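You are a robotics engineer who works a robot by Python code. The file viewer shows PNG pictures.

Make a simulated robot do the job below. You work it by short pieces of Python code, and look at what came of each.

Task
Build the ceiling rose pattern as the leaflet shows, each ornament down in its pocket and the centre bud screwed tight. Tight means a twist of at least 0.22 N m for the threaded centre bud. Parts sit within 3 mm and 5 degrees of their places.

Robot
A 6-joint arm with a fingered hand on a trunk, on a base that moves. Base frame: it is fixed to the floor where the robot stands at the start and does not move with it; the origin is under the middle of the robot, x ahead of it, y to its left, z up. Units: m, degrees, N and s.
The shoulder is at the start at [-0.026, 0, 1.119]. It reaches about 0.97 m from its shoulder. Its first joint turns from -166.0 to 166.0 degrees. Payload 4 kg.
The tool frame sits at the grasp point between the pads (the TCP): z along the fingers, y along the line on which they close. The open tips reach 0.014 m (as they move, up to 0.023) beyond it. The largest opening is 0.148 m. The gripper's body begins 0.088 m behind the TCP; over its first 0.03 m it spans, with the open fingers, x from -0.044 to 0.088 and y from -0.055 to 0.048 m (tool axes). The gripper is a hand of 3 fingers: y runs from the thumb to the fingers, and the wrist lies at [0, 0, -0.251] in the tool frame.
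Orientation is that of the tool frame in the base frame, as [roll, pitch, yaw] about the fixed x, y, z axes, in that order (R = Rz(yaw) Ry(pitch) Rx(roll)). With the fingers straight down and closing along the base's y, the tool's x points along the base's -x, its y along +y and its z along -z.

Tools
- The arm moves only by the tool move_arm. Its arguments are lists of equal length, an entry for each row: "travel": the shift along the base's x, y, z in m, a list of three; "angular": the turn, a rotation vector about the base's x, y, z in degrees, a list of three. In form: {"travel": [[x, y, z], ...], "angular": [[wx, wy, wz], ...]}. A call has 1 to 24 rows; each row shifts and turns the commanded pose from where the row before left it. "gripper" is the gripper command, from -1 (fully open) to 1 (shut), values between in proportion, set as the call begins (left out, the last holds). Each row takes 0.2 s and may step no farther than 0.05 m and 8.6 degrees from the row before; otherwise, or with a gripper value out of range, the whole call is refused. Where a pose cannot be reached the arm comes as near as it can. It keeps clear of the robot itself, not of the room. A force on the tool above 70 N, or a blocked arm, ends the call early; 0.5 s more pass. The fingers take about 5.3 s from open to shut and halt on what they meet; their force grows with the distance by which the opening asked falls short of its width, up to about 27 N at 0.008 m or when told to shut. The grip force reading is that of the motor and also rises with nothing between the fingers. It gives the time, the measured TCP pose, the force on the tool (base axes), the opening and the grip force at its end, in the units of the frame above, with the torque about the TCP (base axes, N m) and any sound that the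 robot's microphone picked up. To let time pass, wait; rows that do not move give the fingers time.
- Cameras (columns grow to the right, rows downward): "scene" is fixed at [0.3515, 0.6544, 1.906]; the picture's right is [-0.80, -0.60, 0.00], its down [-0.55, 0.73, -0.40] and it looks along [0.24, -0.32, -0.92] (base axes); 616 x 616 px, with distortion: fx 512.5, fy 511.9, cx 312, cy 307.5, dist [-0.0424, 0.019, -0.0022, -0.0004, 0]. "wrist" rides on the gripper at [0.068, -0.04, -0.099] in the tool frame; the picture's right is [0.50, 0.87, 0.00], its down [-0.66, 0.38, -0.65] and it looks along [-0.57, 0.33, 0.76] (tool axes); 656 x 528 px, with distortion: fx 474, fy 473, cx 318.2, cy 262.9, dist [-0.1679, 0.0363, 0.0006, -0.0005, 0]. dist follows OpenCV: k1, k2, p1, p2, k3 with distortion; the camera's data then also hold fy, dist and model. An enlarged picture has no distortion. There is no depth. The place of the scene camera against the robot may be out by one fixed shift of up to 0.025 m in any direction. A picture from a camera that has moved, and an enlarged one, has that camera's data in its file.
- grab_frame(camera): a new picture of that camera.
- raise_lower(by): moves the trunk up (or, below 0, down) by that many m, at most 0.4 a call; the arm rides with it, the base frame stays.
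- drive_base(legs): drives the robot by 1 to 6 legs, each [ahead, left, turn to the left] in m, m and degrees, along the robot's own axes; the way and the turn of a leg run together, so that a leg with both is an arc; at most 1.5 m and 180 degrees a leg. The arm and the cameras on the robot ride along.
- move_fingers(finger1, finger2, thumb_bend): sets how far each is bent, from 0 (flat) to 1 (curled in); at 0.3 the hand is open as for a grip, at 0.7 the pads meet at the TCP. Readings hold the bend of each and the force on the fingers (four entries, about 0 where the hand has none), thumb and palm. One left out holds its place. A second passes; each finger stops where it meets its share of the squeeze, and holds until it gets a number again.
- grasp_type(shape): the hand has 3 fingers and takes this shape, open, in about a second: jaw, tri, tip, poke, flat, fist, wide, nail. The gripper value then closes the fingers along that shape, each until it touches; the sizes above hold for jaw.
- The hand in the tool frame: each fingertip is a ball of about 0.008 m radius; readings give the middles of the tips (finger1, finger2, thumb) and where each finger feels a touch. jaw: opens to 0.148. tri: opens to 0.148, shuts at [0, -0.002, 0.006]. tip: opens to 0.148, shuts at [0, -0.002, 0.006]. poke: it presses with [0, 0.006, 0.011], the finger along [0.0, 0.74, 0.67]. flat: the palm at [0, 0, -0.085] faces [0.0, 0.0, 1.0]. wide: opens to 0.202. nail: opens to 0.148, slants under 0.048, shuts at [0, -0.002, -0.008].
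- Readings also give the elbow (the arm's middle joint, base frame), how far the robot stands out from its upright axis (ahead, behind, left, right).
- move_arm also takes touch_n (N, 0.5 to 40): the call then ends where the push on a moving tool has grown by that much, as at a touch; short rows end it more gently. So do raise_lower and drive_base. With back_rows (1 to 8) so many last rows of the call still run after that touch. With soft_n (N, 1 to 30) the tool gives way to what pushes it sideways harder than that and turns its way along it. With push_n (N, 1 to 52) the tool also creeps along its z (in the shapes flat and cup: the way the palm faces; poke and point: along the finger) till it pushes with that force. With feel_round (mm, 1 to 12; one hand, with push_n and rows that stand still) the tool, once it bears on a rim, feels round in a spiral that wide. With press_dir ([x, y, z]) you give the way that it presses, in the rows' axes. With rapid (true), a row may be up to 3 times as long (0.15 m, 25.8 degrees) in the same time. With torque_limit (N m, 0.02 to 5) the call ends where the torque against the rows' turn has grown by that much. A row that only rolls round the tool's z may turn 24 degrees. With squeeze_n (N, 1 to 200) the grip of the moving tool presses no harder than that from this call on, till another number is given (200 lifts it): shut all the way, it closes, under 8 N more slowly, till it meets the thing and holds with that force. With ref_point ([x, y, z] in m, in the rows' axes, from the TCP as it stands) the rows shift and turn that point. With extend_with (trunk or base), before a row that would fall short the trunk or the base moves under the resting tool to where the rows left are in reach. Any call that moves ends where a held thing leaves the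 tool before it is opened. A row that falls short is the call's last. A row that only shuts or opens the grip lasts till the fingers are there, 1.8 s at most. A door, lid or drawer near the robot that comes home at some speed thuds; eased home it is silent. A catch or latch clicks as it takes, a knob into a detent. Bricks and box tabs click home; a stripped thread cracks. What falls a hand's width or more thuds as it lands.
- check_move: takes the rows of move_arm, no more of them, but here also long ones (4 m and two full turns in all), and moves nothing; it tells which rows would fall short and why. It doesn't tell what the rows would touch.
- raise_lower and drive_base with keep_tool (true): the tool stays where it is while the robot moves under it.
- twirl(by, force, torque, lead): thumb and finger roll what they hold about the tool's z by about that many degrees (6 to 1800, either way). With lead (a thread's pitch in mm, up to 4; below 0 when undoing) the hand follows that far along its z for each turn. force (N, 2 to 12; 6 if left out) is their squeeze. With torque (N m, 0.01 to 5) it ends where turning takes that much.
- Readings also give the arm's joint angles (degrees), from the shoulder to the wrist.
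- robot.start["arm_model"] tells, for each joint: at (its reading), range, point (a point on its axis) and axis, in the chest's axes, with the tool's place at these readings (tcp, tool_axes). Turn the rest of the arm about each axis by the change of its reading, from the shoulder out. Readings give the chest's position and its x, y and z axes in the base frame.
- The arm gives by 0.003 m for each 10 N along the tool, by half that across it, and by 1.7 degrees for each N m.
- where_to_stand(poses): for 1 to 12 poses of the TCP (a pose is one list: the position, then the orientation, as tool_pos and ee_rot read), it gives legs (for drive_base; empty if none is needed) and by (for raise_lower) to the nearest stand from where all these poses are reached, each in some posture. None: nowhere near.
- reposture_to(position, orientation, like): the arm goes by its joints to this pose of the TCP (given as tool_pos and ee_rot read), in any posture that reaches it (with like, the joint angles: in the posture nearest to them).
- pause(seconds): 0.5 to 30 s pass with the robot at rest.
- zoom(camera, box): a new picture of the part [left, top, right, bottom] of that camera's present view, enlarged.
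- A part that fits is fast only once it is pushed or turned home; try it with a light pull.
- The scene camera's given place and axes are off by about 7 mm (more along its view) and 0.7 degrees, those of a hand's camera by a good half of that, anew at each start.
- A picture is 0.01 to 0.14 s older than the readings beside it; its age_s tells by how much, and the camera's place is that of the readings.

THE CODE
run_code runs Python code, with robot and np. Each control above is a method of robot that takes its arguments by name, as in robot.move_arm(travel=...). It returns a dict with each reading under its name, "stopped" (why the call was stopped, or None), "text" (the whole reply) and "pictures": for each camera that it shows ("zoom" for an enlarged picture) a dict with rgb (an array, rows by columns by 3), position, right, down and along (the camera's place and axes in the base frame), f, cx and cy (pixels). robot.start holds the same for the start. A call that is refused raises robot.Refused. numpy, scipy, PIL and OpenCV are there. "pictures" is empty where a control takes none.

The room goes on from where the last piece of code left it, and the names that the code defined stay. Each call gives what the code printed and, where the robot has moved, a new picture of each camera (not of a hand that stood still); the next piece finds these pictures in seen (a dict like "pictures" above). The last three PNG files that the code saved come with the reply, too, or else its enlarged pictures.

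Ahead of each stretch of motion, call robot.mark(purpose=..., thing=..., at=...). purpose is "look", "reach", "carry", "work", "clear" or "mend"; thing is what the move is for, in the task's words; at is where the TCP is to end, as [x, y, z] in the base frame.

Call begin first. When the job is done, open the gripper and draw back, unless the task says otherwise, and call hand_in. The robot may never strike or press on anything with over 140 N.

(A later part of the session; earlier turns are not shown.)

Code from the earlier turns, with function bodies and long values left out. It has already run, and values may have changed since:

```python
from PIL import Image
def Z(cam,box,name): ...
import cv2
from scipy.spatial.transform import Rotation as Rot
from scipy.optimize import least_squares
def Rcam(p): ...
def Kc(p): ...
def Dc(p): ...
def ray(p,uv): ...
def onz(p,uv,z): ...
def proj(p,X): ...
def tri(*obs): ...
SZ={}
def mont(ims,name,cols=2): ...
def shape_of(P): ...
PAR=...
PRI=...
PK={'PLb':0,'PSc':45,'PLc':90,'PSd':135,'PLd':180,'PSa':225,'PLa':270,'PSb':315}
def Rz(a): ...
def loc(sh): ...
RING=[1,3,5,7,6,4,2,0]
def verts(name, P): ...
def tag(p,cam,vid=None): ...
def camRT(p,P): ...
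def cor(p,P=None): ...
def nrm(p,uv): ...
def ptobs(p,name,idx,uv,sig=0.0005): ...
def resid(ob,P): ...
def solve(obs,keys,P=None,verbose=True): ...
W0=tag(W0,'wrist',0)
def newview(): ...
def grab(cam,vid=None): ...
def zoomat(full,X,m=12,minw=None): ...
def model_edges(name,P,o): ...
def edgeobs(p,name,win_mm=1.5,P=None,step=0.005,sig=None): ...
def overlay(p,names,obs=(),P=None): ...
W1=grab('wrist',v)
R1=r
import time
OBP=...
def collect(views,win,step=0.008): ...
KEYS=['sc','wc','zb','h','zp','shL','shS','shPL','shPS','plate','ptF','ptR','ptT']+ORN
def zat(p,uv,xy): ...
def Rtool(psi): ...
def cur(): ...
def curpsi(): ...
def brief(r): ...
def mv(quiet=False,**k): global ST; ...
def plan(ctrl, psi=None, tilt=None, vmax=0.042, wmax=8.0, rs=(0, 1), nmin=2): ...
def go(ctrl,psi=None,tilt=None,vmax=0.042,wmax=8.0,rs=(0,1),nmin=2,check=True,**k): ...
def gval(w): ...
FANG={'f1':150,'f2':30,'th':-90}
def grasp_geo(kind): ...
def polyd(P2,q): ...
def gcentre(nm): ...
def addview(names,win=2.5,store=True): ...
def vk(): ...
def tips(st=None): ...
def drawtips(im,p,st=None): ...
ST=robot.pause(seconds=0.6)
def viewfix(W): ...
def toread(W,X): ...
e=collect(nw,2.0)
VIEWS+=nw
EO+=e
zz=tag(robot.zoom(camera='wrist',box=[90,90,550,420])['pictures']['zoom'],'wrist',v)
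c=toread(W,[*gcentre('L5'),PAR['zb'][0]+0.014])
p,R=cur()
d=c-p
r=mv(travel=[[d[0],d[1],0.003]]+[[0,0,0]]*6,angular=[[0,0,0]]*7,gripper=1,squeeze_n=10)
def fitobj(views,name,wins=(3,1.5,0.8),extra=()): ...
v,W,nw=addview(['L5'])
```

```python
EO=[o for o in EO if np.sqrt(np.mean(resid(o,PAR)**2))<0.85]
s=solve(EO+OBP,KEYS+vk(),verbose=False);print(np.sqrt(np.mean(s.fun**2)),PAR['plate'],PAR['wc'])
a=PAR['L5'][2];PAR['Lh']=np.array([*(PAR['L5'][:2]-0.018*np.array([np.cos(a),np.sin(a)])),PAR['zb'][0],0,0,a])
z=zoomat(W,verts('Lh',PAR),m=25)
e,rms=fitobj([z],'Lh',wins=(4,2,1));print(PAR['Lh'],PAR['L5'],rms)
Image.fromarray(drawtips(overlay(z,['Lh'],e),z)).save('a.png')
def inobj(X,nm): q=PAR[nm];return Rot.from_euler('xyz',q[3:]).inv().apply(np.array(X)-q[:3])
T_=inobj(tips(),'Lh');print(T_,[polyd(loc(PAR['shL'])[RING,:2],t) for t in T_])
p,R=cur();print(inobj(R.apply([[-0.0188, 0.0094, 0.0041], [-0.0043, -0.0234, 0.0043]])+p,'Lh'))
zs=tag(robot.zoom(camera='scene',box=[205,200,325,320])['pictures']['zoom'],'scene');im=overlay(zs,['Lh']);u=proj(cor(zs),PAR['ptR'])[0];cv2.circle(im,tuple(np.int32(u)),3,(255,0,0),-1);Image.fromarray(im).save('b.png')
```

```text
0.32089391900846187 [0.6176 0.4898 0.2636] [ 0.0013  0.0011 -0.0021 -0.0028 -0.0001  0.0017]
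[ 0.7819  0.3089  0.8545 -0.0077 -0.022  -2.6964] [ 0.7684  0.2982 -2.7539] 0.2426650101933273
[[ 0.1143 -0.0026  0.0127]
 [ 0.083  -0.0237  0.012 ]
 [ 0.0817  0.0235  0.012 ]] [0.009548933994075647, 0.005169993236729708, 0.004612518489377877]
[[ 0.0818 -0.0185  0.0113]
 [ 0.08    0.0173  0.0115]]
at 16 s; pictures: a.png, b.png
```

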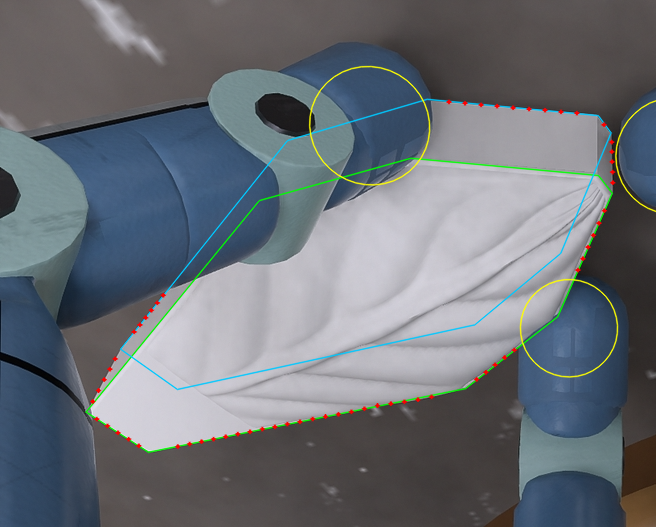

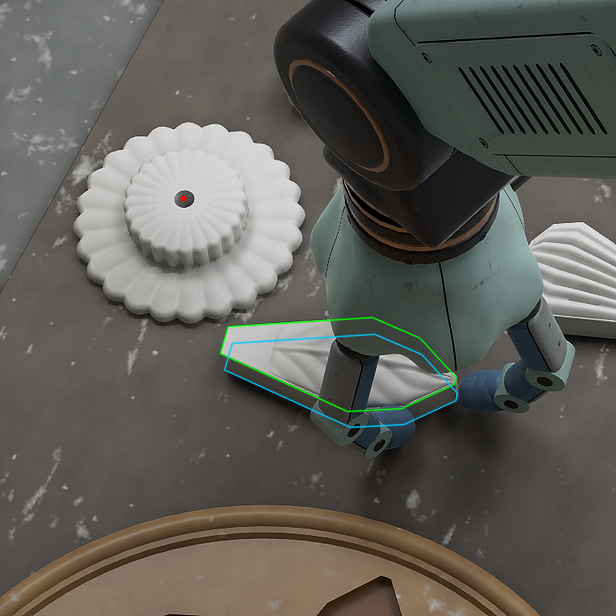

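```python
def intool(W,uv,nrm_,d_,st=None):
    st=st or ST;R=Rot.from_euler('xyz',st['ee_rot'],degrees=True);o,d=ray(cor(W),uv);o=R.inv().apply(o-st['tool_pos']);d=R.inv().apply(d)
    nrm_=np.array(nrm_);return o+d*(d_-o@nrm_)/(d@nrm_)
e1=np.array([0.866,0.5,0]);l1=np.array([0.5,-0.866,0])
for w in (0.009,0.011):
  print(w)
  for nm,th,f1,f1m in [('r44',(113.5,163),(525,141),(628,223)),('now',(170,187),(439,176),(556,232))]:
    a=intool(W,th,[1,0,0],w);b=intool(W,f1,l1,w);c_=intool(W,f1m,l1,w)
    print(nm,'thumb DIP',-a[1].round(4),a[2].round(4),'f1 DIP',(b@e1).round(4),b[2].round(4),'f1 PIP',(c_@e1).round(4),c_[2].round(4))
  b=intool(W,(628,107),l1,w);c_=intool(W,(660,224),l1,w);print('open',b@e1,b[2],c_@e1,c_[2])
zz=robot.zoom(camera='scene',box=[255,240,325,300])['pictures']['zoom'];Image.fromarray(zz['rgb']).save('a.png')
```

```text
0.009
r44 thumb DIP 0.0514 -0.0148 f1 DIP 0.0584 -0.0116 f1 PIP 0.0641 -0.0445
now thumb DIP 0.0387 -0.0146 f1 DIP 0.0389 -0.0103 f1 PIP 0.0537 -0.0402
open 0.07945202694422482 -0.015416860965813434 0.06800376711429784 -0.047190987721538555
0.011
r44 thumb DIP 0.051 -0.0176 f1 DIP 0.0579 -0.0146 f1 PIP 0.0634 -0.0463
now thumb DIP 0.0387 -0.0173 f1 DIP 0.039 -0.0134 f1 PIP 0.0533 -0.0422
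open 0.07819072465056655 -0.01828203160164825 0.06712982843480714 -0.048981048186922664
at 16 s; pictures: a.png
```

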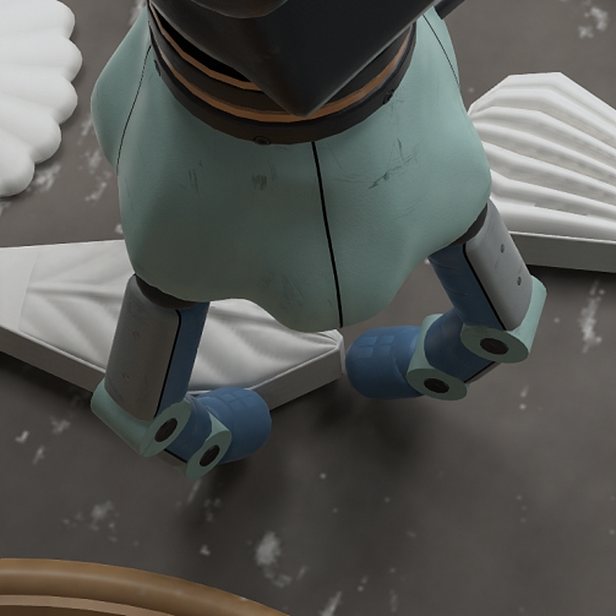

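```python
def polyd2(P2,q):
    A=P2;B=np.roll(P2,-1,0);d=B-A;t=np.clip(((q[:2]-A)*d).sum(1)/(d*d).sum(1),0,1);ds=np.linalg.norm(A+t[:,None]*d-q[:2],axis=1).min()
    cr=d[:,0]*(q[1]-A[:,1])-d[:,1]*(q[0]-A[:,0]);return -ds if (cr>0).all() else ds
def sidegeo(kind,cu):
    P2=loc(PAR['sh'+kind])[RING,:2]
    def f(x): return [polyd2(P2,np.array([cu,x[0]])+x[2]*np.array([np.cos(x[1]+a),np.sin(x[1]+a)]))-d for a,d in((0,.0075),(2.0944,.0065),(-2.0944,.0065))]
    x=least_squares(f,[0.005,np.pi/2,0.035],x_scale=[.001,.03,.001]).x
    return np.array([cu,x[0]]),np.degrees(x[1]),x[2]
for cu in (.052,.055,.058): print(sidegeo('L',cu))
GL=sidegeo('L',0.055)
def leafgrasp(q,side=1):
    a=q[-1];c=q[:2]+Rz(a)[:2,:2]@(GL[0]*[1,side]);return c,np.degrees(a)+side*GL[1]
c,ang=leafgrasp(PAR['Lh']);psi=ang-FANG['th'];print(c,psi,curpsi())
ZG=0.8715
robot.mark(purpose='mend',thing='leaf ornament',at=[*c.round(4),ZG])
r=mv(travel=[[0,0,0.002]]+[[0,0,0]]*3,angular=[[0,0,0]]*4,gripper=gval(0.074))
v,W,nw=addview(['Lh']);PAR['L6']=PAR['Lh'][[0,1,5]].copy();e,rms=fitobj([nw[0][0]],'L6');print(PAR['L6'],rms)
c,ang=leafgrasp(PAR['L6']);psi=ang-FANG['th']
T,A,Pn=plan([[*c,ZG]],psi,nmin=6);ps=curpsi()+np.r_[0,np.cumsum(A[:,2])]
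P2=verts('L6',PAR)[RING,:2]
cl=[[round(1000*polyd2(P2,p[:2]+0.045*np.array([np.cos(np.radians(s_+a)),np.sin(np.radians(s_+a))]))-8,1) for a in FANG.values()] for p,s_ in zip(Pn,ps)];print(cl)
assert np.min(cl)>3
r=go([[*c,ZG]],psi,nmin=6)
r=mv(travel=[[0,0,0]]*5,angular=[[0,0,0]]*5,gripper=gval(0.044),squeeze_n=10)
v,W,nw=addview(['L6'])
PAR['Lh']=np.array([*PAR['L6'][:2],PAR['zb'][0],0,0,PAR['L6'][2]])
e,rms=fitobj([nw[0][0]],'Lh',wins=(4,2,1));print(PAR['Lh'],rms)
Image.fromarray(drawtips(overlay(nw[0][0],['Lh'],e),nw[0][0])).save('a.png')
T_=inobj(tips(),'Lh');print(T_,[polyd2(loc(PAR['shL'])[RING,:2],t) for t in T_])
```

```text
(array([ 0.052 , -0.0049]), np.float64(83.6967152020696), np.float64(0.03518963310942057))
(array([ 0.055 , -0.0047]), np.float64(85.51431673072396), np.float64(0.03540207093055661))
(array([ 0.058 , -0.0045]), np.float64(87.53999863261707), np.float64(0.035557760170452056))
[0.7303 0.2895] 21.01917484439126 52.10000000000002
clock 16.9 | tool_pos [0.6962, 0.2698, 0.8732] | ee_rot [-179.8, 0.0, -127.9] | wrist_force [-0.4, 0.6, 0.6] | torque [-0.02, 0.0, 0.02] | gripper_width 0.0738 | gripper_force 0.0 | finger forces [0.1, 0.0, 0.1, 0.1, 0.1, 0.1] | fingertips [[0.0392, 0.0227, 0.0059], [-0.0384, 0.0227, 0.0052], [0.0008, -0.0448, 0.0064]] | joint angles [18.5, 39.3, 0.0, 89.7, 3.7, 43.3, -148.1] | stopped None
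   > mean force: [-0.08, 0.07, 0.15]
   > joints allow a turn about the tool's z of: [320.0, -20.0]
[ 0.7848  0.3103 -2.701 ] 0.5409711346049907
[[np.float64(29.6), np.float64(9.2), np.float64(10.5)], [np.float64(25.6), np.float64(6.7), np.float64(10.7)], [np.float64(18.0), np.float64(5.0), np.float64(10.7)], [np.float64(13.0), np.float64(5.5), np.float64(10.2)], [np.float64(10.6), np.float64(5.5), np.float64(9.4)], [np.float64(7.7), np.float64(5.1), np.float64(8.8)], [np.float64(6.3), np.float64(4.8), np.float64(8.6)]]
clock 18.5 | tool_pos [0.7349, 0.2907, 0.8728] | ee_rot [-179.9, -0.2, -159.2] | wrist_force [1.1, -0.1, 0.2] | torque [0.01, 0.01, 0.0] | gripper_width 0.0737 | gripper_force 0.0 | finger forces [0.1, 0.1, 0.0, 0.0, 0.0, 0.0] | fingertips [[0.0392, 0.0227, 0.0059], [-0.0386, 0.0232, 0.0061], [0.0008, -0.0448, 0.0064]] | joint angles [16.3, 43.9, 0.0, 79.6, 2.8, 49.0, -113.6] | stopped None
   > joints allow a turn about the tool's z of: [280.0, -50.0]
clock 20.2 | tool_pos [0.7346, 0.2907, 0.8725] | ee_rot [-179.9, -0.1, -159.2] | wrist_force [0.6, 0.8, -0.8] | torque [0.04, 0.0, 0.01] | gripper_width 0.0511 | gripper_force 10.2 | finger forces [5.2, 7.6, 0.1, 0.1, 10.5, 0.0] | fingertips [[0.0241, 0.015, 0.0041], [-0.0267, 0.0178, 0.0041], [0.0005, -0.0342, 0.0062]] | joint angles [16.3, 43.9, 0.0, 79.7, 2.8, 48.9, -113.7] | stopped None
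   > mean force: [0.06, 0.04, 0.07]
   > touch: [[0.0196, 0.0099, 0.0039], [-0.0264, 0.0129, 0.0045], [-0.0015, -0.0291, 0.0061]]
   > joints allow a turn about the tool's z of: [280.0, -50.0]
[ 0.7896  0.3005  0.8638  0.0319  0.1545 -2.8628] 0.7942236110058141
[[ 0.0791 -0.018   0.0176]
 [ 0.0294 -0.0253  0.01  ]
 [ 0.0521  0.0288  0.0098]] [np.float64(-0.0012905357103859835), np.float64(0.009996981409987992), np.float64(0.007274908395116883)]
at 20 s; pictures: scene, wrist, a.png
```

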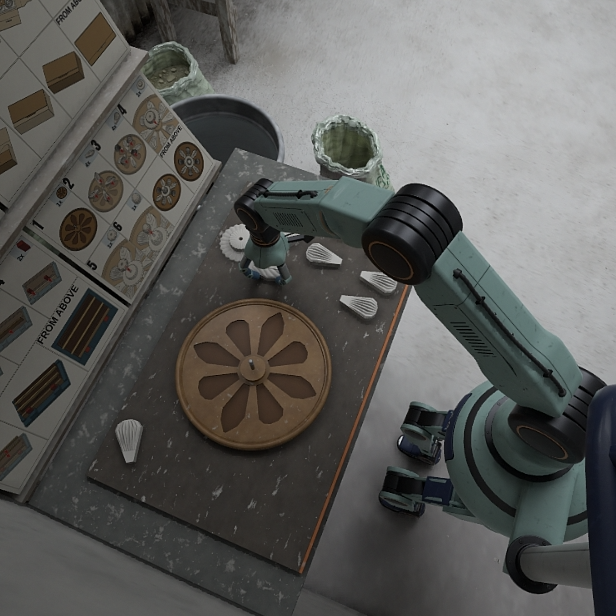

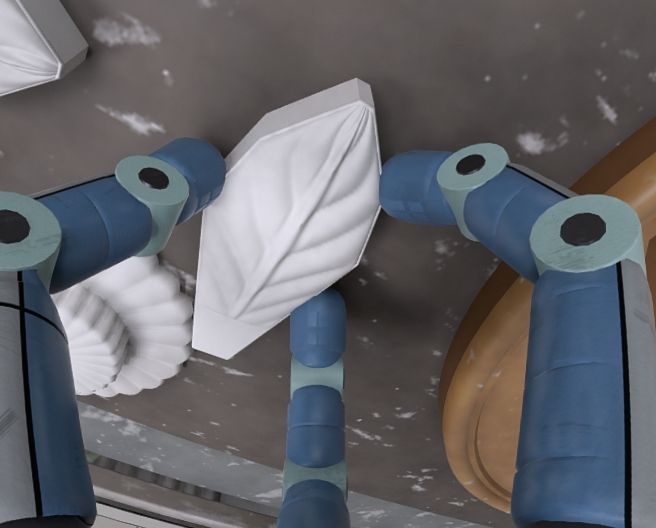

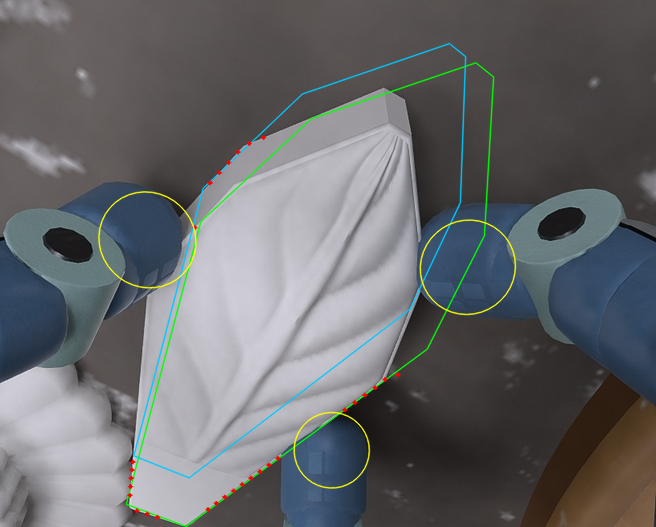

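```python
rng=np.random.default_rng(0)
def robustfit(views,name,tries=12,sp=0.004,sa=0.05,good=None):
    q0=PAR[name].copy();best=None;n=len(q0)
    sg=np.array([sp,sp,sp/3,sa/2,sa/2,sa]) if n==6 else np.array([sp,sp,sa])
    for i in range(tries):
        PAR[name]=q0+(rng.normal(size=n)*sg if i else 0)
        try:
            for w,st,k in ((6,.006,0.12),(3,.005,0.3),(1.5,.004,1),(0.8,.003,3)):
                PRI[name]=(q0,np.array([.01,.01,.003*k,.06*k,.06*k,.2]) if n==6 else np.array([.01,.01,.2]))
                e=[o for p in views for o in [edgeobs(p,name,w,step=st)] if o];solve(e,[name],verbose=False)
        except Exception as ex: continue
        rr=np.concatenate([resid(o,PAR) for o in e]);sc=np.exp(-(rr/0.5)**2).sum()
        if best is None or sc>best[0]: best=(sc,PAR[name].copy(),e,np.sqrt(np.mean(rr**2)),len(rr))
    PRI.pop(name);PAR[name]=best[1];print(name,'fit',PAR[name],'score %.1f rms %.2f n %d'%(best[0],best[3],best[4]));return best[2]
PAR['Lh']=np.array([*PAR['L6'][:2],PAR['zb'][0],0,0,PAR['L6'][2]])
z=zoomat(W,verts('Lh',PAR),m=30)
t0=time.time();e=robustfit([z],'Lh');print(time.time()-t0)
Image.fromarray(drawtips(overlay(z,['Lh'],e),z)).save('a.png')
T_=inobj(tips(),'Lh');print(T_,[polyd2(loc(PAR['shL'])[RING,:2],t) for t in T_]);print(verts('Lh',PAR)[8:,2])
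```

```text
Lh fit [ 0.7984  0.3084  0.8535 -0.0078 -0.008  -2.7537] score 61.6 rms 0.10 n 64
0.7052013874053955
[[ 0.0896 -0.0234  0.014 ]
 [ 0.0388 -0.0249  0.0143]
 [ 0.0672  0.0264  0.0125]] [np.float64(0.007285912040400271), np.float64(0.007115413195124395), np.float64(0.0037820947953069034)]
[0.8535 0.8536 0.8538 0.8542 0.8541 0.8543 0.8543 0.8544]
at 20 s; pictures: a.png
```

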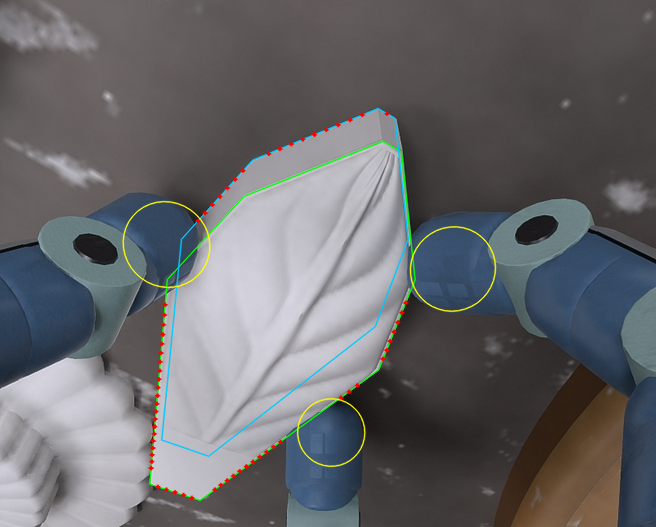

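```python
def inhand(name):
    p,R=cur();q=PAR[name];return R.inv().apply(q[:3]-p),R.inv()*Rot.from_euler('xyz',q[3:])
def fromhand(name,H):
    p,R=cur();PAR[name]=np.r_[p+R.apply(H[0]),(R*H[1]).as_euler('xyz')]
def seat(pkn,h):
    a=PAR['plate'][2]+np.radians(PK[pkn]);r0=(PAR['sh'+pkn[:2]][0]+PAR['sh'+pkn[:2]][3]-PAR['sh'+pkn[1]][3])/2
    return np.array([*(PAR['plate'][:2]+r0*np.array([np.cos(a),np.sin(a)])),PAR['zp'][0]+h]),Rot.from_euler('z',a)
def toolfor(H,po,Ro,near):
    R=Ro*H[1].inv();p=po-R.apply(H[0]);ps=R.as_euler('xyz',degrees=True)[2]-180;ps+=360*round((near-ps)/360)
    return p,ps,(R*Rtool(ps).inv()).as_rotvec()
def lookheld(name,H,tries=6,pk=False,fn='a.png'):
    v=newview();W=grab('wrist',v);fromhand(name,H);z=zoomat(W,verts(name,PAR),m=25)
    e=robustfit([z],name,tries=tries,sp=0.002);H2=inhand(name)
    print('in hand',H2[0],H2[1].as_euler('xyz',degrees=True),'change',(H2[0]-H[0])*1000,np.degrees((H2[1]*H[1].inv()).as_rotvec()))
    ep=[]
    if pk:
        PRI['v%d'%v]=(np.zeros(6),np.array([.001]*3+[.002]*3))
        for w in (2.5,1.0):
            ep=collect([(W,list(PK))],w,step=0.004);s=solve(ep,['v%d'%v],verbose=False)
        print('view',PAR['v%d'%v],'rms',np.sqrt(np.mean(s.fun**2)).round(2),len(s.fun))
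        D,t=viewfix(W);q=PAR[name];PAR[name]=np.r_[D@q[:3]+t,(Rot.from_matrix(D)*Rot.from_euler('xyz',q[3:])).as_euler('xyz')]
    mont([overlay(z,[name],e)[:527],overlay(W,[name]+list(PK),ep)[:527]],fn)
    return H2,W
H=inhand('Lh')
pt,ps,tl=toolfor(H,*seat('PLc',-0.004),-76);print(pt,ps,np.degrees(tl))
robot.mark(purpose='carry',thing='leaf ornament',at=pt.round(4).tolist())
p,R=cur();r=go([p+[-0.003,0.003,0.025]],nmin=4)
H2,W=lookheld('Lh',H,fn='b.png')
assert np.linalg.norm(H2[0]-H[0])<0.004 and r['gripper_force']>5
H=H2;pt,ps,tl=toolfor(H,*seat('PLc',0.010),-76);p,R=cur();print(pt,ps,np.degrees(tl))
r=go([[p[0],p[1],0.99],[pt[0],pt[1],0.99],pt],ps,tilt=tl,vmax=0.035,rs=(0.03,0.85))
H,W=lookheld('Lh',H,pk=True)
po,Ro=seat('PLc',0);print('err',Ro.inv().apply(PAR['Lh'][:3]-po)*1000,np.degrees(PAR['Lh'][3:])-[0,0,Ro.as_euler('xyz',degrees=True)[2]])
```

```text
[0.5991 0.5884 0.8853] -76.31735787189295 [-0.4875  0.4334 -0.0017]
clock 21.4 | tool_pos [0.731, 0.2927, 0.8967] | ee_rot [-179.9, -0.1, -159.2] | wrist_force [-0.4, -0.2, -1.0] | torque [0.0, 0.0, 0.02] | gripper_width 0.0511 | gripper_force 10.1 | finger forces [5.2, 7.8, 0.0, 0.1, 11.5, 0.1] | fingertips [[0.0235, 0.0139, 0.0051], [-0.0271, 0.0175, 0.0052], [0.0005, -0.0349, 0.006]] | joint angles [16.2, 41.2, 0.0, 80.5, 2.7, 50.8, -113.4] | stopped None
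   > touch: [[0.0201, 0.0102, 0.0051], [-0.0271, 0.0118, 0.0055], [-0.0006, -0.0299, 0.0063]]
   > joints allow a turn about the tool's z of: [280.0, -50.0]
Lh fit [ 0.7938  0.3089  0.879  -0.0091 -0.0005 -2.7704] score 67.6 rms 0.17 n 75
in hand [-0.0645 -0.0071  0.0176] [179.3783  -0.0717  -0.4688] change [ 1.4898 -1.0542 -1.2632] [-0.0833 -0.4281  0.9574]
[0.5994 0.5869 0.8985] -75.36429576078358 [-0.0928  0.6189  0.0004]
clock 25.4 | tool_pos [0.6024, 0.5895, 0.896] | ee_rot [-179.7, 0.1, 104.9] | wrist_force [-0.2, -0.3, -1.2] | torque [0.0, -0.01, -0.02] | gripper_width 0.0524 | gripper_force 9.9 | finger forces [4.2, 8.1, 0.1, 0.0, 12.4, 0.0] | fingertips [[0.0231, 0.0128, 0.004], [-0.0277, 0.0154, 0.0052], [0.0005, -0.0349, 0.006]] | joint angles [-16.7, 35.2, 0.0, 92.9, -3.2, 44.6, 19.0] | stopped None
   > touch: [[0.0206, 0.0092, 0.0036], [-0.0269, 0.0108, 0.0057], [-0.0006, -0.0296, 0.0066]]
   > joints allow a turn about the tool's z of: [150.0, -190.0]
Lh fit [ 0.6105  0.522   0.8784 -0.0153 -0.0028  1.8444] score 63.1 rms 0.09 n 65
in hand [-0.0673 -0.0095  0.0178] [178.8243   0.2547  -0.775 ] change [-2.8263 -2.3753  0.1941] [-0.5504  0.3323 -0.3053]
view [ 0.0007  0.0009  0.0011  0.0015  0.0011 -0.0004] rms 0.48 222
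err [-1.8369 -3.003   7.0405] [-0.8638 -0.2522  0.6263]
at 25 s; pictures: scene, wrist, b.png, a.png
```

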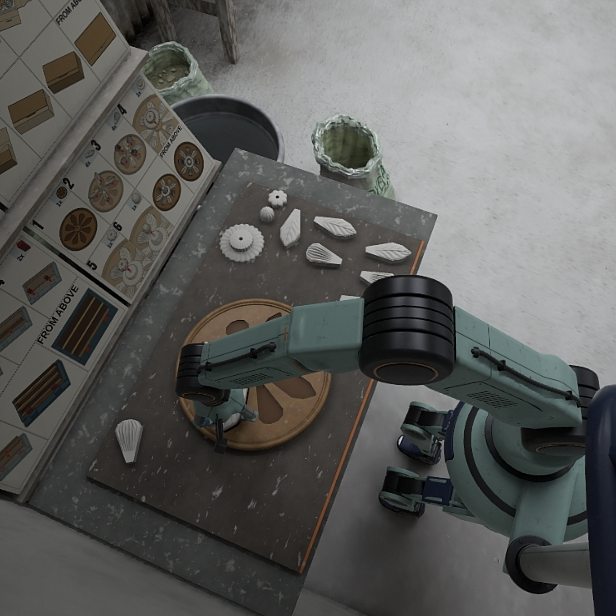

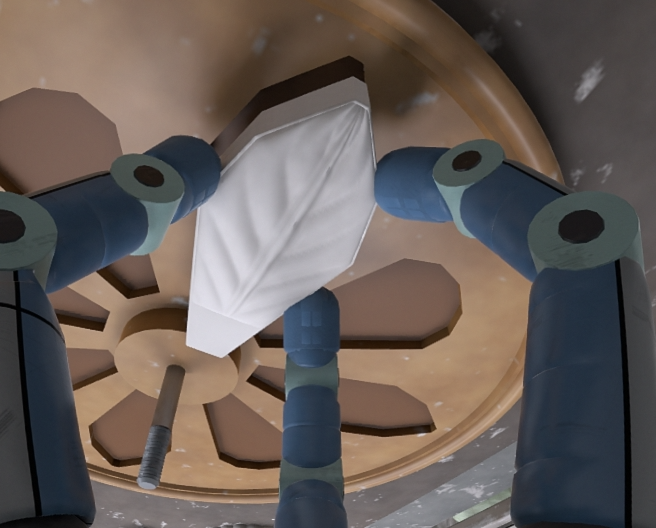

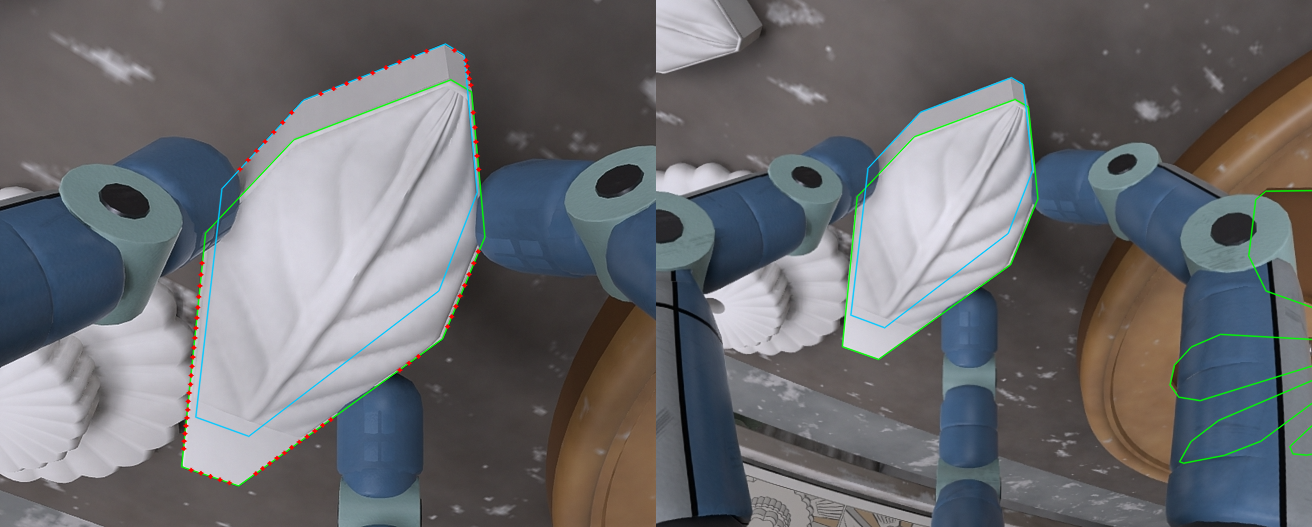

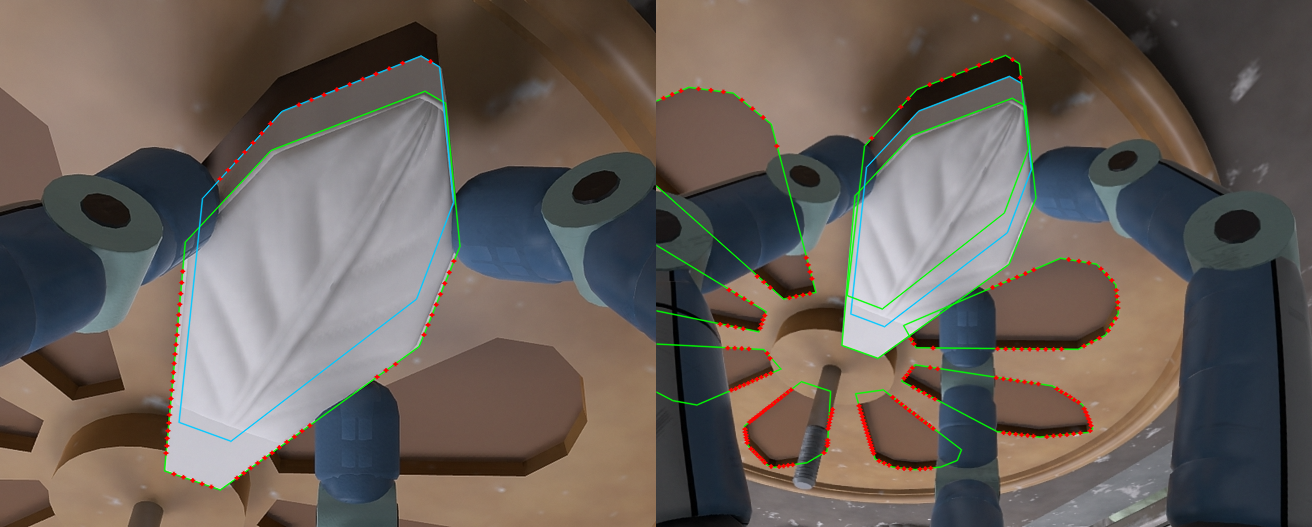

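```python
for Wx,st in ((W0,robot.start),(W1,R1),(W,ST),(tag(ST['pictures']['wrist'],'wrist') if ST['pictures'] else W,ST),(grab('wrist',0),ST),(tag(seen['wrist'],'wrist'),ST)):
    R=Rot.from_euler('xyz',st['ee_rot'],degrees=True);print(R.inv().apply(Wx['position']-st['tool_pos']),np.degrees((R.inv()*Rot.from_matrix(Wx['R0'])).as_rotvec()),Wx['position'],Wx['age_s'])
g=robot.grab_frame(camera='wrist');print(g['text'],g['taken'])
```

```text
[ 0.0687 -0.0392 -0.0993] [-37.0347 -21.2874  57.2405] [ 0.2679 -0.1132  1.1976] 0.033
[ 0.0687 -0.04   -0.0998] [-36.9465 -21.344   57.4814] [0.4309 0.2637 1.1979] 0.05
[ 0.0675 -0.0417 -0.1   ] [-37.0148 -21.4159  57.3171] [0.5452 0.6443 0.9961] 0.049
[ 0.0675 -0.0417 -0.1   ] [-37.0148 -21.4159  57.3171] [0.5452 0.6443 0.9961] 0.049
[ 0.0675 -0.0417 -0.1   ] [-37.0148 -21.4159  57.3171] [0.5452 0.6443 0.9961] 0.049
[ 0.0675 -0.0417 -0.1   ] [-37.0148 -21.4159  57.3171] [0.5452 0.6443 0.9961] 0.049
taken
at 25 s; pictures: none, as the robot has not moved
```

```python
MP=np.array([0.0682,-0.0400,-0.0993]);MR=Rot.from_rotvec(np.radians([-37.0,-21.35,57.35]))
def toolpic(W,fix=True):
    R=W['R0'];o=np.array(W['position'],float)
    if fix: D,t=viewfix(W);R=D@R;o=D@o+t
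    Rt=Rot.from_matrix(R)*MR.inv();return o-Rt.apply(MP),Rt
def inhand(name,W):
    p,R=toolpic(W);q=PAR[name];return R.inv().apply(q[:3]-p),R.inv()*Rot.from_euler('xyz',q[3:])
def fitview(W,names):
    v=W['vid'];PRI['v%d'%v]=(np.zeros(6),np.array([.001]*3+[.002]*3))
    for w in (2.5,1.0):
        ep=collect([(W,names)],w,step=0.004);s=solve(ep,['v%d'%v],verbose=False)
    print('view',PAR['v%d'%v],'rms',np.sqrt(np.mean(s.fun**2)).round(2),len(s.fun));return ep
FREE=list(PK);PLACED=[]
def lookheld(name,H,tries=6,pk=None,fn='a.png'):
    v=newview();W=grab('wrist',v);p,R=toolpic(W);PAR[name]=np.r_[p+R.apply(H[0]),(R*H[1]).as_euler('xyz')]
    ep=fitview(W,FREE+PLACED) if pk else []
    p,R=toolpic(W);PAR[name]=np.r_[p+R.apply(H[0]),(R*H[1]).as_euler('xyz')];z=zoomat(W,verts(name,PAR),m=25)
    e=robustfit([z],name,tries=tries,sp=0.002);H2=inhand(name,W)
    print('in hand',H2[0],H2[1].as_euler('xyz',degrees=True).round(1),'change',((H2[0]-H[0])*1000).round(1),np.degrees((H2[1]*H[1].inv()).as_rotvec()).round(1),'tool',p)
    mont([overlay(z,[name],e)[:527],overlay(W,[name]+FREE+PLACED,ep)[:527]],fn)
    if pk: print('err mid',*seaterr(name,pk))
    return H2,W
def seaterr(name,pk):
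    po,Ro=seat(pk,0);V=Ro.inv().apply(verts(name,PAR)[8:]-po)-loc(PAR['sh'+name[0]])
    return (V.mean(0)*1000).round(2),(Ro.inv()*Rot.from_euler('xyz',PAR[name][3:])).as_euler('xyz',degrees=True).round(2),(V[:,2].min()*1000).round(1),(V[:,2].max()*1000).round(1)
def corr(H,W,pk,h,tiltgain=1.0):
    p,R=toolpic(W);po,Ro=seat(pk,h);Rt=Ro*H[1].inv();w=(Rt*R.inv()).as_rotvec();w[:2]*=tiltgain;Rt=Rot.from_rotvec(w)*R
    m=np.array([0.05,0,0]);pt=po+Ro.apply(m)-Rt.apply(H[0]+H[1].apply(m));return pt-p,np.degrees(w)
H=inhand('Lh',W);print(seaterr('Lh','PLc'),toolpic(W)[0])
d,w=corr(H,W,'PLc',0.0025,0.6);print(d,w)
r=mv(travel=[d*[.6,.6,.4],d*[.4,.4,.6],[0,0,0]],angular=[w*.6,w*.4,[0,0,0]])
H,W=lookheld('Lh',H,pk='PLc')
```

```text
(array([-1.84, -2.32,  7.32]), array([-0.86, -0.25,  0.63]), np.float64(6.9), np.float64(7.7)) [0.6024 0.588  0.8964]
[-0.0025  0.0012 -0.0049] [-0.2837  0.4594 -0.6244]
clock 26.2 | tool_pos [0.5985, 0.5889, 0.8912] | ee_rot [-179.2, 0.2, 104.0] | wrist_force [0.2, 0.3, -0.6] | torque [0.0, -0.02, 0.03] | gripper_width 0.0524 | gripper_force 9.9 | finger forces [4.3, 8.2, 0.0, 0.1, 12.3, 0.1] | fingertips [[0.0231, 0.0128, 0.004], [-0.0277, 0.0154, 0.0052], [0.0005, -0.0349, 0.006]] | joint angles [-16.9, 35.7, 0.0, 92.9, -3.3, 44.7, 20.2] | stopped None
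   > touch: [[0.0208, 0.0087, 0.0039], [-0.0265, 0.0103, 0.0048], [-0.0008, -0.0304, 0.0061]]
   > joints allow a turn about the tool's z of: [150.0, -190.0]
view [0.0004 0.0015 0.0006 0.0006 0.0012 0.0002] rms 0.45 234
Lh fit [ 0.6082  0.5224  0.8735 -0.0051 -0.0031  1.8307] score 62.4 rms 0.10 n 65
in hand [-0.0664 -0.0077  0.0187] [178.9   0.4  -0.8] change [ 0. -0.  0.] [ 0.1  0.1 -0. ] tool [0.5997 0.5889 0.8918]
err mid [-0.14  0.29  2.8 ] [-0.29 -0.18 -0.22] 2.6 3.0
at 26 s; pictures: scene, wrist, a.png
```

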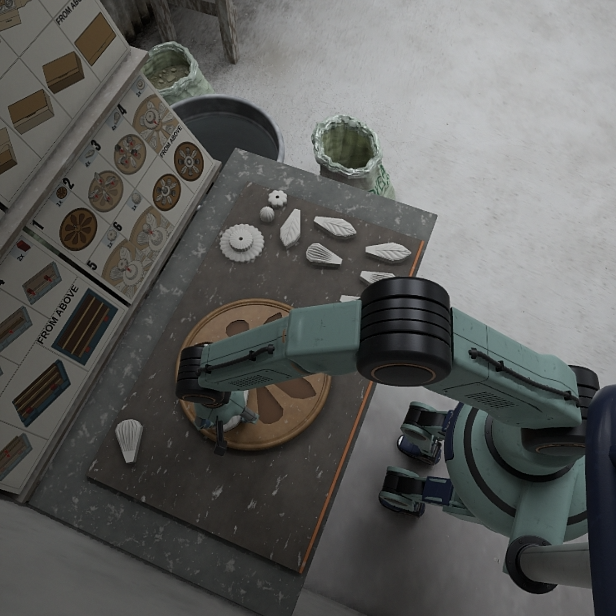

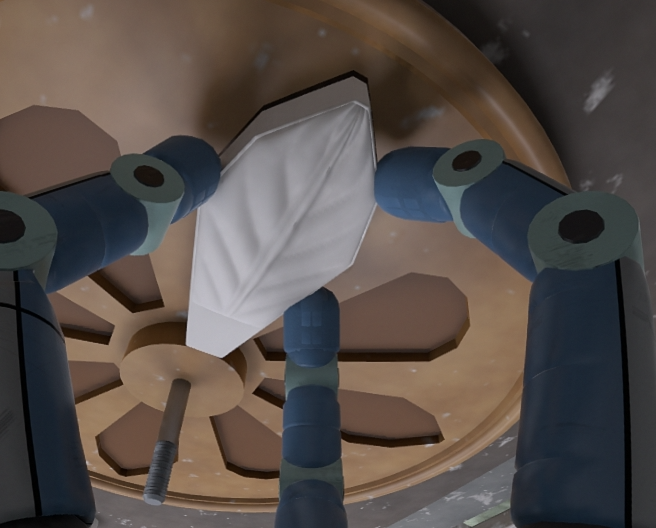

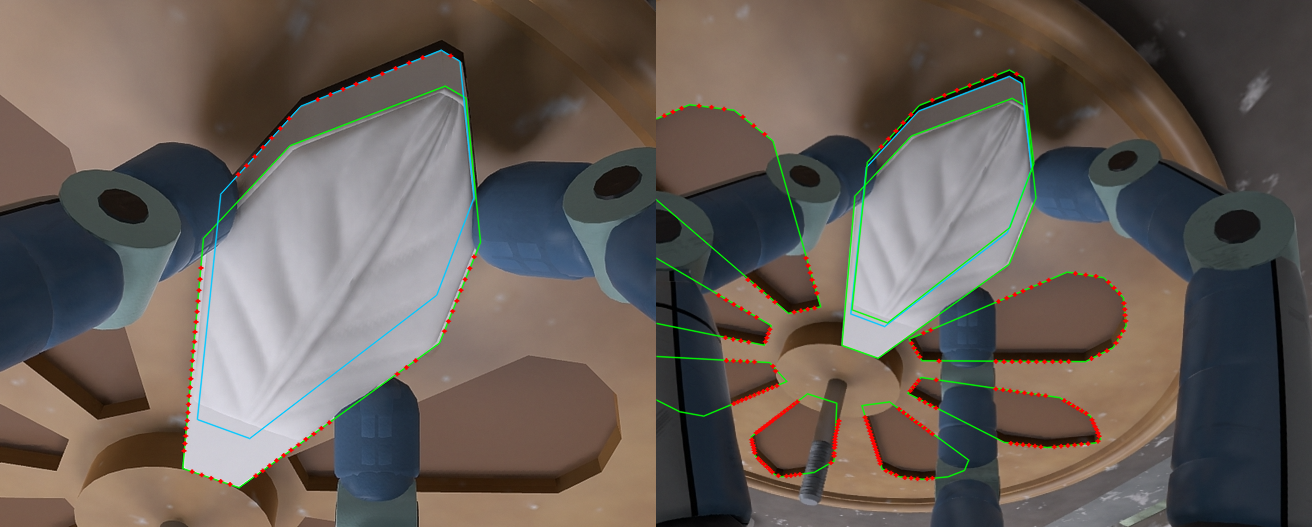

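```python
d,w=corr(H,W,'PLc',0.001,0.0)
r=mv(travel=[d]+[[0,0,-0.0013]]*5,angular=[w]+[[0,0,0]]*5,touch_n=3)
H,W=lookheld('Lh',H,pk='PLc')
```

```text
clock 27.7 | tool_pos [0.5981, 0.5898, 0.8857] | ee_rot [-179.2, 0.2, 104.1] | wrist_force [0.4, 0.7, -0.3] | torque [0.02, -0.01, 0.06] | gripper_width 0.0524 | gripper_force 10.1 | finger forces [4.2, 8.6, 0.0, 0.0, 12.1, 0.1] | fingertips [[0.0257, 0.0132, 0.0041], [-0.0277, 0.0154, 0.0052], [0.0005, -0.0349, 0.006]] | joint angles [-16.9, 36.3, 0.0, 93.0, -3.3, 44.0, 20.1] | stopped None
   > touch: [[0.0211, 0.0093, 0.0039], [-0.0277, 0.0108, 0.0054], [-0.0013, -0.0303, 0.0061]]
   > joints allow a turn about the tool's z of: [150.0, -190.0]
view [0.0004 0.0009 0.0006 0.0003 0.0014 0.0009] rms 0.52 221
Lh fit [ 0.6085  0.5216  0.867   0.0003 -0.0067  1.8315] score 59.2 rms 0.16 n 65
in hand [-0.0672 -0.0075  0.0192] [179.2   0.6  -0.8] change [-0.8  0.3  0.5] [0.3 0.2 0. ] tool [0.5995 0.5887 0.8858]
err mid [-1.04  0.25 -3.39] [ 0.02 -0.39 -0.17] -3.8 -3.1
at 28 s; pictures: scene, wrist, a.png
```

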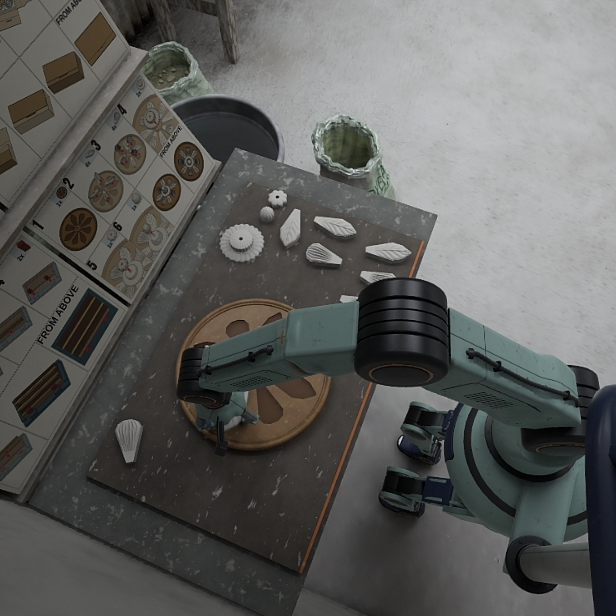

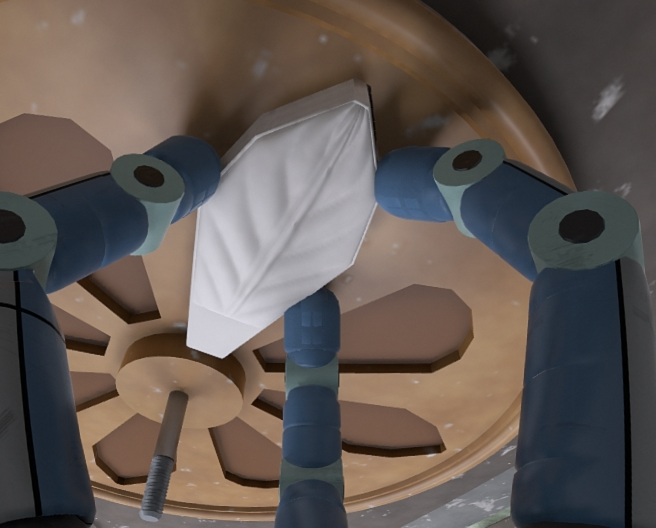

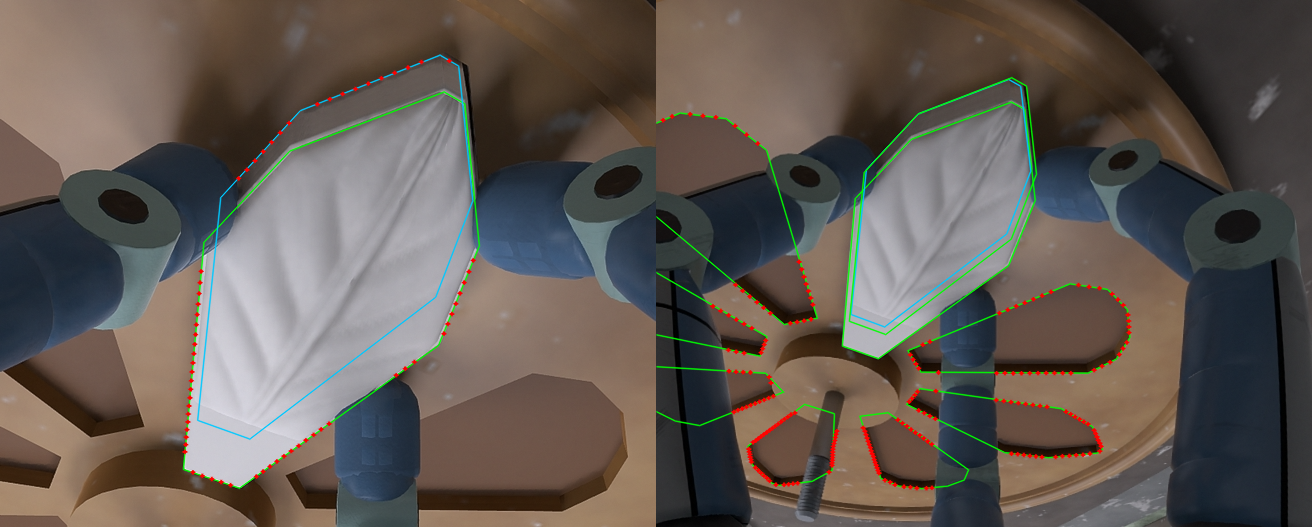

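```python
def sidegeo(kind,cu):
    P2=loc(PAR['sh'+kind])[RING,:2]
    def f(x): return [polyd2(P2,np.array([cu,x[0]])+x[2]*np.array([np.cos(x[1]+a),np.sin(x[1]+a)]))-d for a,d in((0,.0062),(2.0944,.0062),(-2.0944,.0062))]
    x=least_squares(f,[0.005,np.pi/2,0.035],x_scale=[.001,.03,.001]).x
    return np.array([cu,x[0]]),np.degrees(x[1]),x[2]
GL=sidegeo('L',0.060);print(GL)
def setplaced(kind,pk):
    po,Ro=seat(pk,-PAR['pd'][0]);nm=kind+'_'+pk;PAR[nm]=np.r_[po,Ro.as_euler('xyz')];FREE.remove(pk);DONE.append(nm);return nm
DONE=[];LOOSE=['L1','L2','L3','S1','S2','S3','S4']
bud0=onz(cor(SZ['F']),(843-616,368),PAR['zb'][0]+0.006)
rounds={'R':(PAR['ptR'][:2],0.054),'F':(PAR['ptF'][:2],0.024),'B':(bud0[:2],0.018)}
def clear(c,psi,rr,me=None):
    out=[]
    for a in FANG.values():
        f=c+rr*np.array([np.cos(np.radians(psi+a)),np.sin(np.radians(psi+a))])
        ds=[(polyd2(verts(o,PAR)[RING,:2],f)-0.008,o) for o in LOOSE+DONE if o!=me]+[(np.linalg.norm(f-cc)-r_-0.008,o) for o,(cc,r_) in rounds.items() if o!=me]
        out.append((round(min(ds)[0]*1000),min(ds)[1]))
    return out
def wrapto(a,near): return a+360*round((near-a)/360)
def release(w,rows=3):
    p,R=cur();robot.mark(purpose='clear',thing=THING,at=(p+[0,0,0.02]).round(4).tolist())
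    return mv(travel=[[0,0,0]]*(rows-1)+[[0,0,0.002]],angular=[[0,0,0]]*rows,gripper=gval(w))
def scenecheck(fn='c.png'):
    z=tag(robot.zoom(camera='scene',box=[180,295,330,445])['pictures']['zoom'],'scene');z2=tag(robot.zoom(camera='scene',box=[205,150,425,370])['pictures']['zoom'],'scene')
    im=overlay(z2,LOOSE)
    for k in('ptR','ptF'): cv2.circle(im,tuple(np.int32(proj(cor(z2),PAR[k])[0]*16)),24,(255,0,0),-1,cv2.LINE_AA,4)
    mont([overlay(z,DONE+FREE),im],fn);return z
def lookloose(nm,fn='a.png'):
    v=newview();W=grab('wrist',v);z=zoomat(W,verts(nm,PAR),m=25);h=nm[0]+'g';PAR[h]=PAR[nm].copy()
    e=robustfit([z],h,tries=4,sp=0.002);print('moved by',((PAR[h]-PAR[nm])*[1000,1000,57.3]).round(1))
    Image.fromarray(overlay(z,[h],e)).save(fn)
    rr=np.concatenate([resid(o,PAR) for o in e]);assert (np.abs(rr)<1.5).sum()>35
    return W
THING='leaf ornament'
c,ang=leafgrasp(PAR['L3'],-1);psi=wrapto(ang+90,-72);print(c,psi,clear(c,psi,0.044,'L3'))
release(0.072);setplaced('L','PLc')
robot.mark(purpose='reach',thing=THING,at=[*c.round(4),ZG])
p,R=cur();r=go([[p[0],p[1],1.0],[*c,1.0],[*c,0.898]],psi,rs=(0.1,0.85))
W=lookloose('L3');z=scenecheck()
```

```text
(array([ 0.06  , -0.0045]), np.float64(89.70730759577555), np.float64(0.03442360281511275))
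[0.7618 0.174 ] -247.68808586285888 [(11, 'L2'), (17, 'S3'), (14, 'B')]
clock 29.2 | tool_pos [0.5981, 0.591, 0.8874] | ee_rot [-179.2, 0.2, 104.1] | wrist_force [-0.1, -0.8, -0.3] | torque [0.01, -0.01, 0.0] | gripper_width 0.0722 | gripper_force 0.0 | finger forces [0.1, 0.0, 0.0, 0.0, 0.0, 0.1] | fingertips [[0.0383, 0.0216, 0.0043], [-0.0382, 0.0214, 0.0052], [0.0003, -0.0437, 0.0061]] | joint angles [-17.0, 36.2, 0.0, 93.1, -3.4, 44.0, 20.3] | stopped None
   > joints allow a turn about the tool's z of: [150.0, -190.0]
clock 34.5 | tool_pos [0.7229, 0.2693, 0.9877] | ee_rot [179.8, 0.1, -39.0] | wrist_force [0.7, -0.3, -0.7] | torque [-0.02, -0.01, 0.04] | gripper_width 0.0722 | gripper_force 0.1 | finger forces [0.0, 0.0, 0.1, 0.0, 0.0, 0.0] | fingertips [[0.0383, 0.0216, 0.0043], [-0.0382, 0.0214, 0.0052], [0.0003, -0.0437, 0.0061]] | joint angles [19.0, 33.2, 0.0, 79.2, 2.9, 60.3, 123.8] | stopped None
   > joints allow a turn about the tool's z of: [40.0, -290.0]
clock 37.2 | tool_pos [0.7624, 0.1724, 0.8986] | ee_rot [-179.8, 0.1, -67.3] | wrist_force [-0.4, -0.4, -0.3] | torque [-0.01, -0.02, 0.01] | gripper_width 0.0722 | gripper_force 0.1 | finger forces [0.1, 0.0, 0.0, 0.0, 0.0, 0.0] | fingertips [[0.0383, 0.0216, 0.0043], [-0.0382, 0.0214, 0.0052], [0.0003, -0.0437, 0.0061]] | joint angles [27.3, 48.3, 0.0, 66.9, 4.6, 57.8, 142.9] | stopped None
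   > joints allow a turn about the tool's z of: [30.0, -310.0]
Lg fit [0.7902 0.1215 1.9588] score 38.6 rms 0.71 n 89
moved by [1.7 1.4 0.2]
at 37 s; pictures: scene, wrist, a.png, c.png
```

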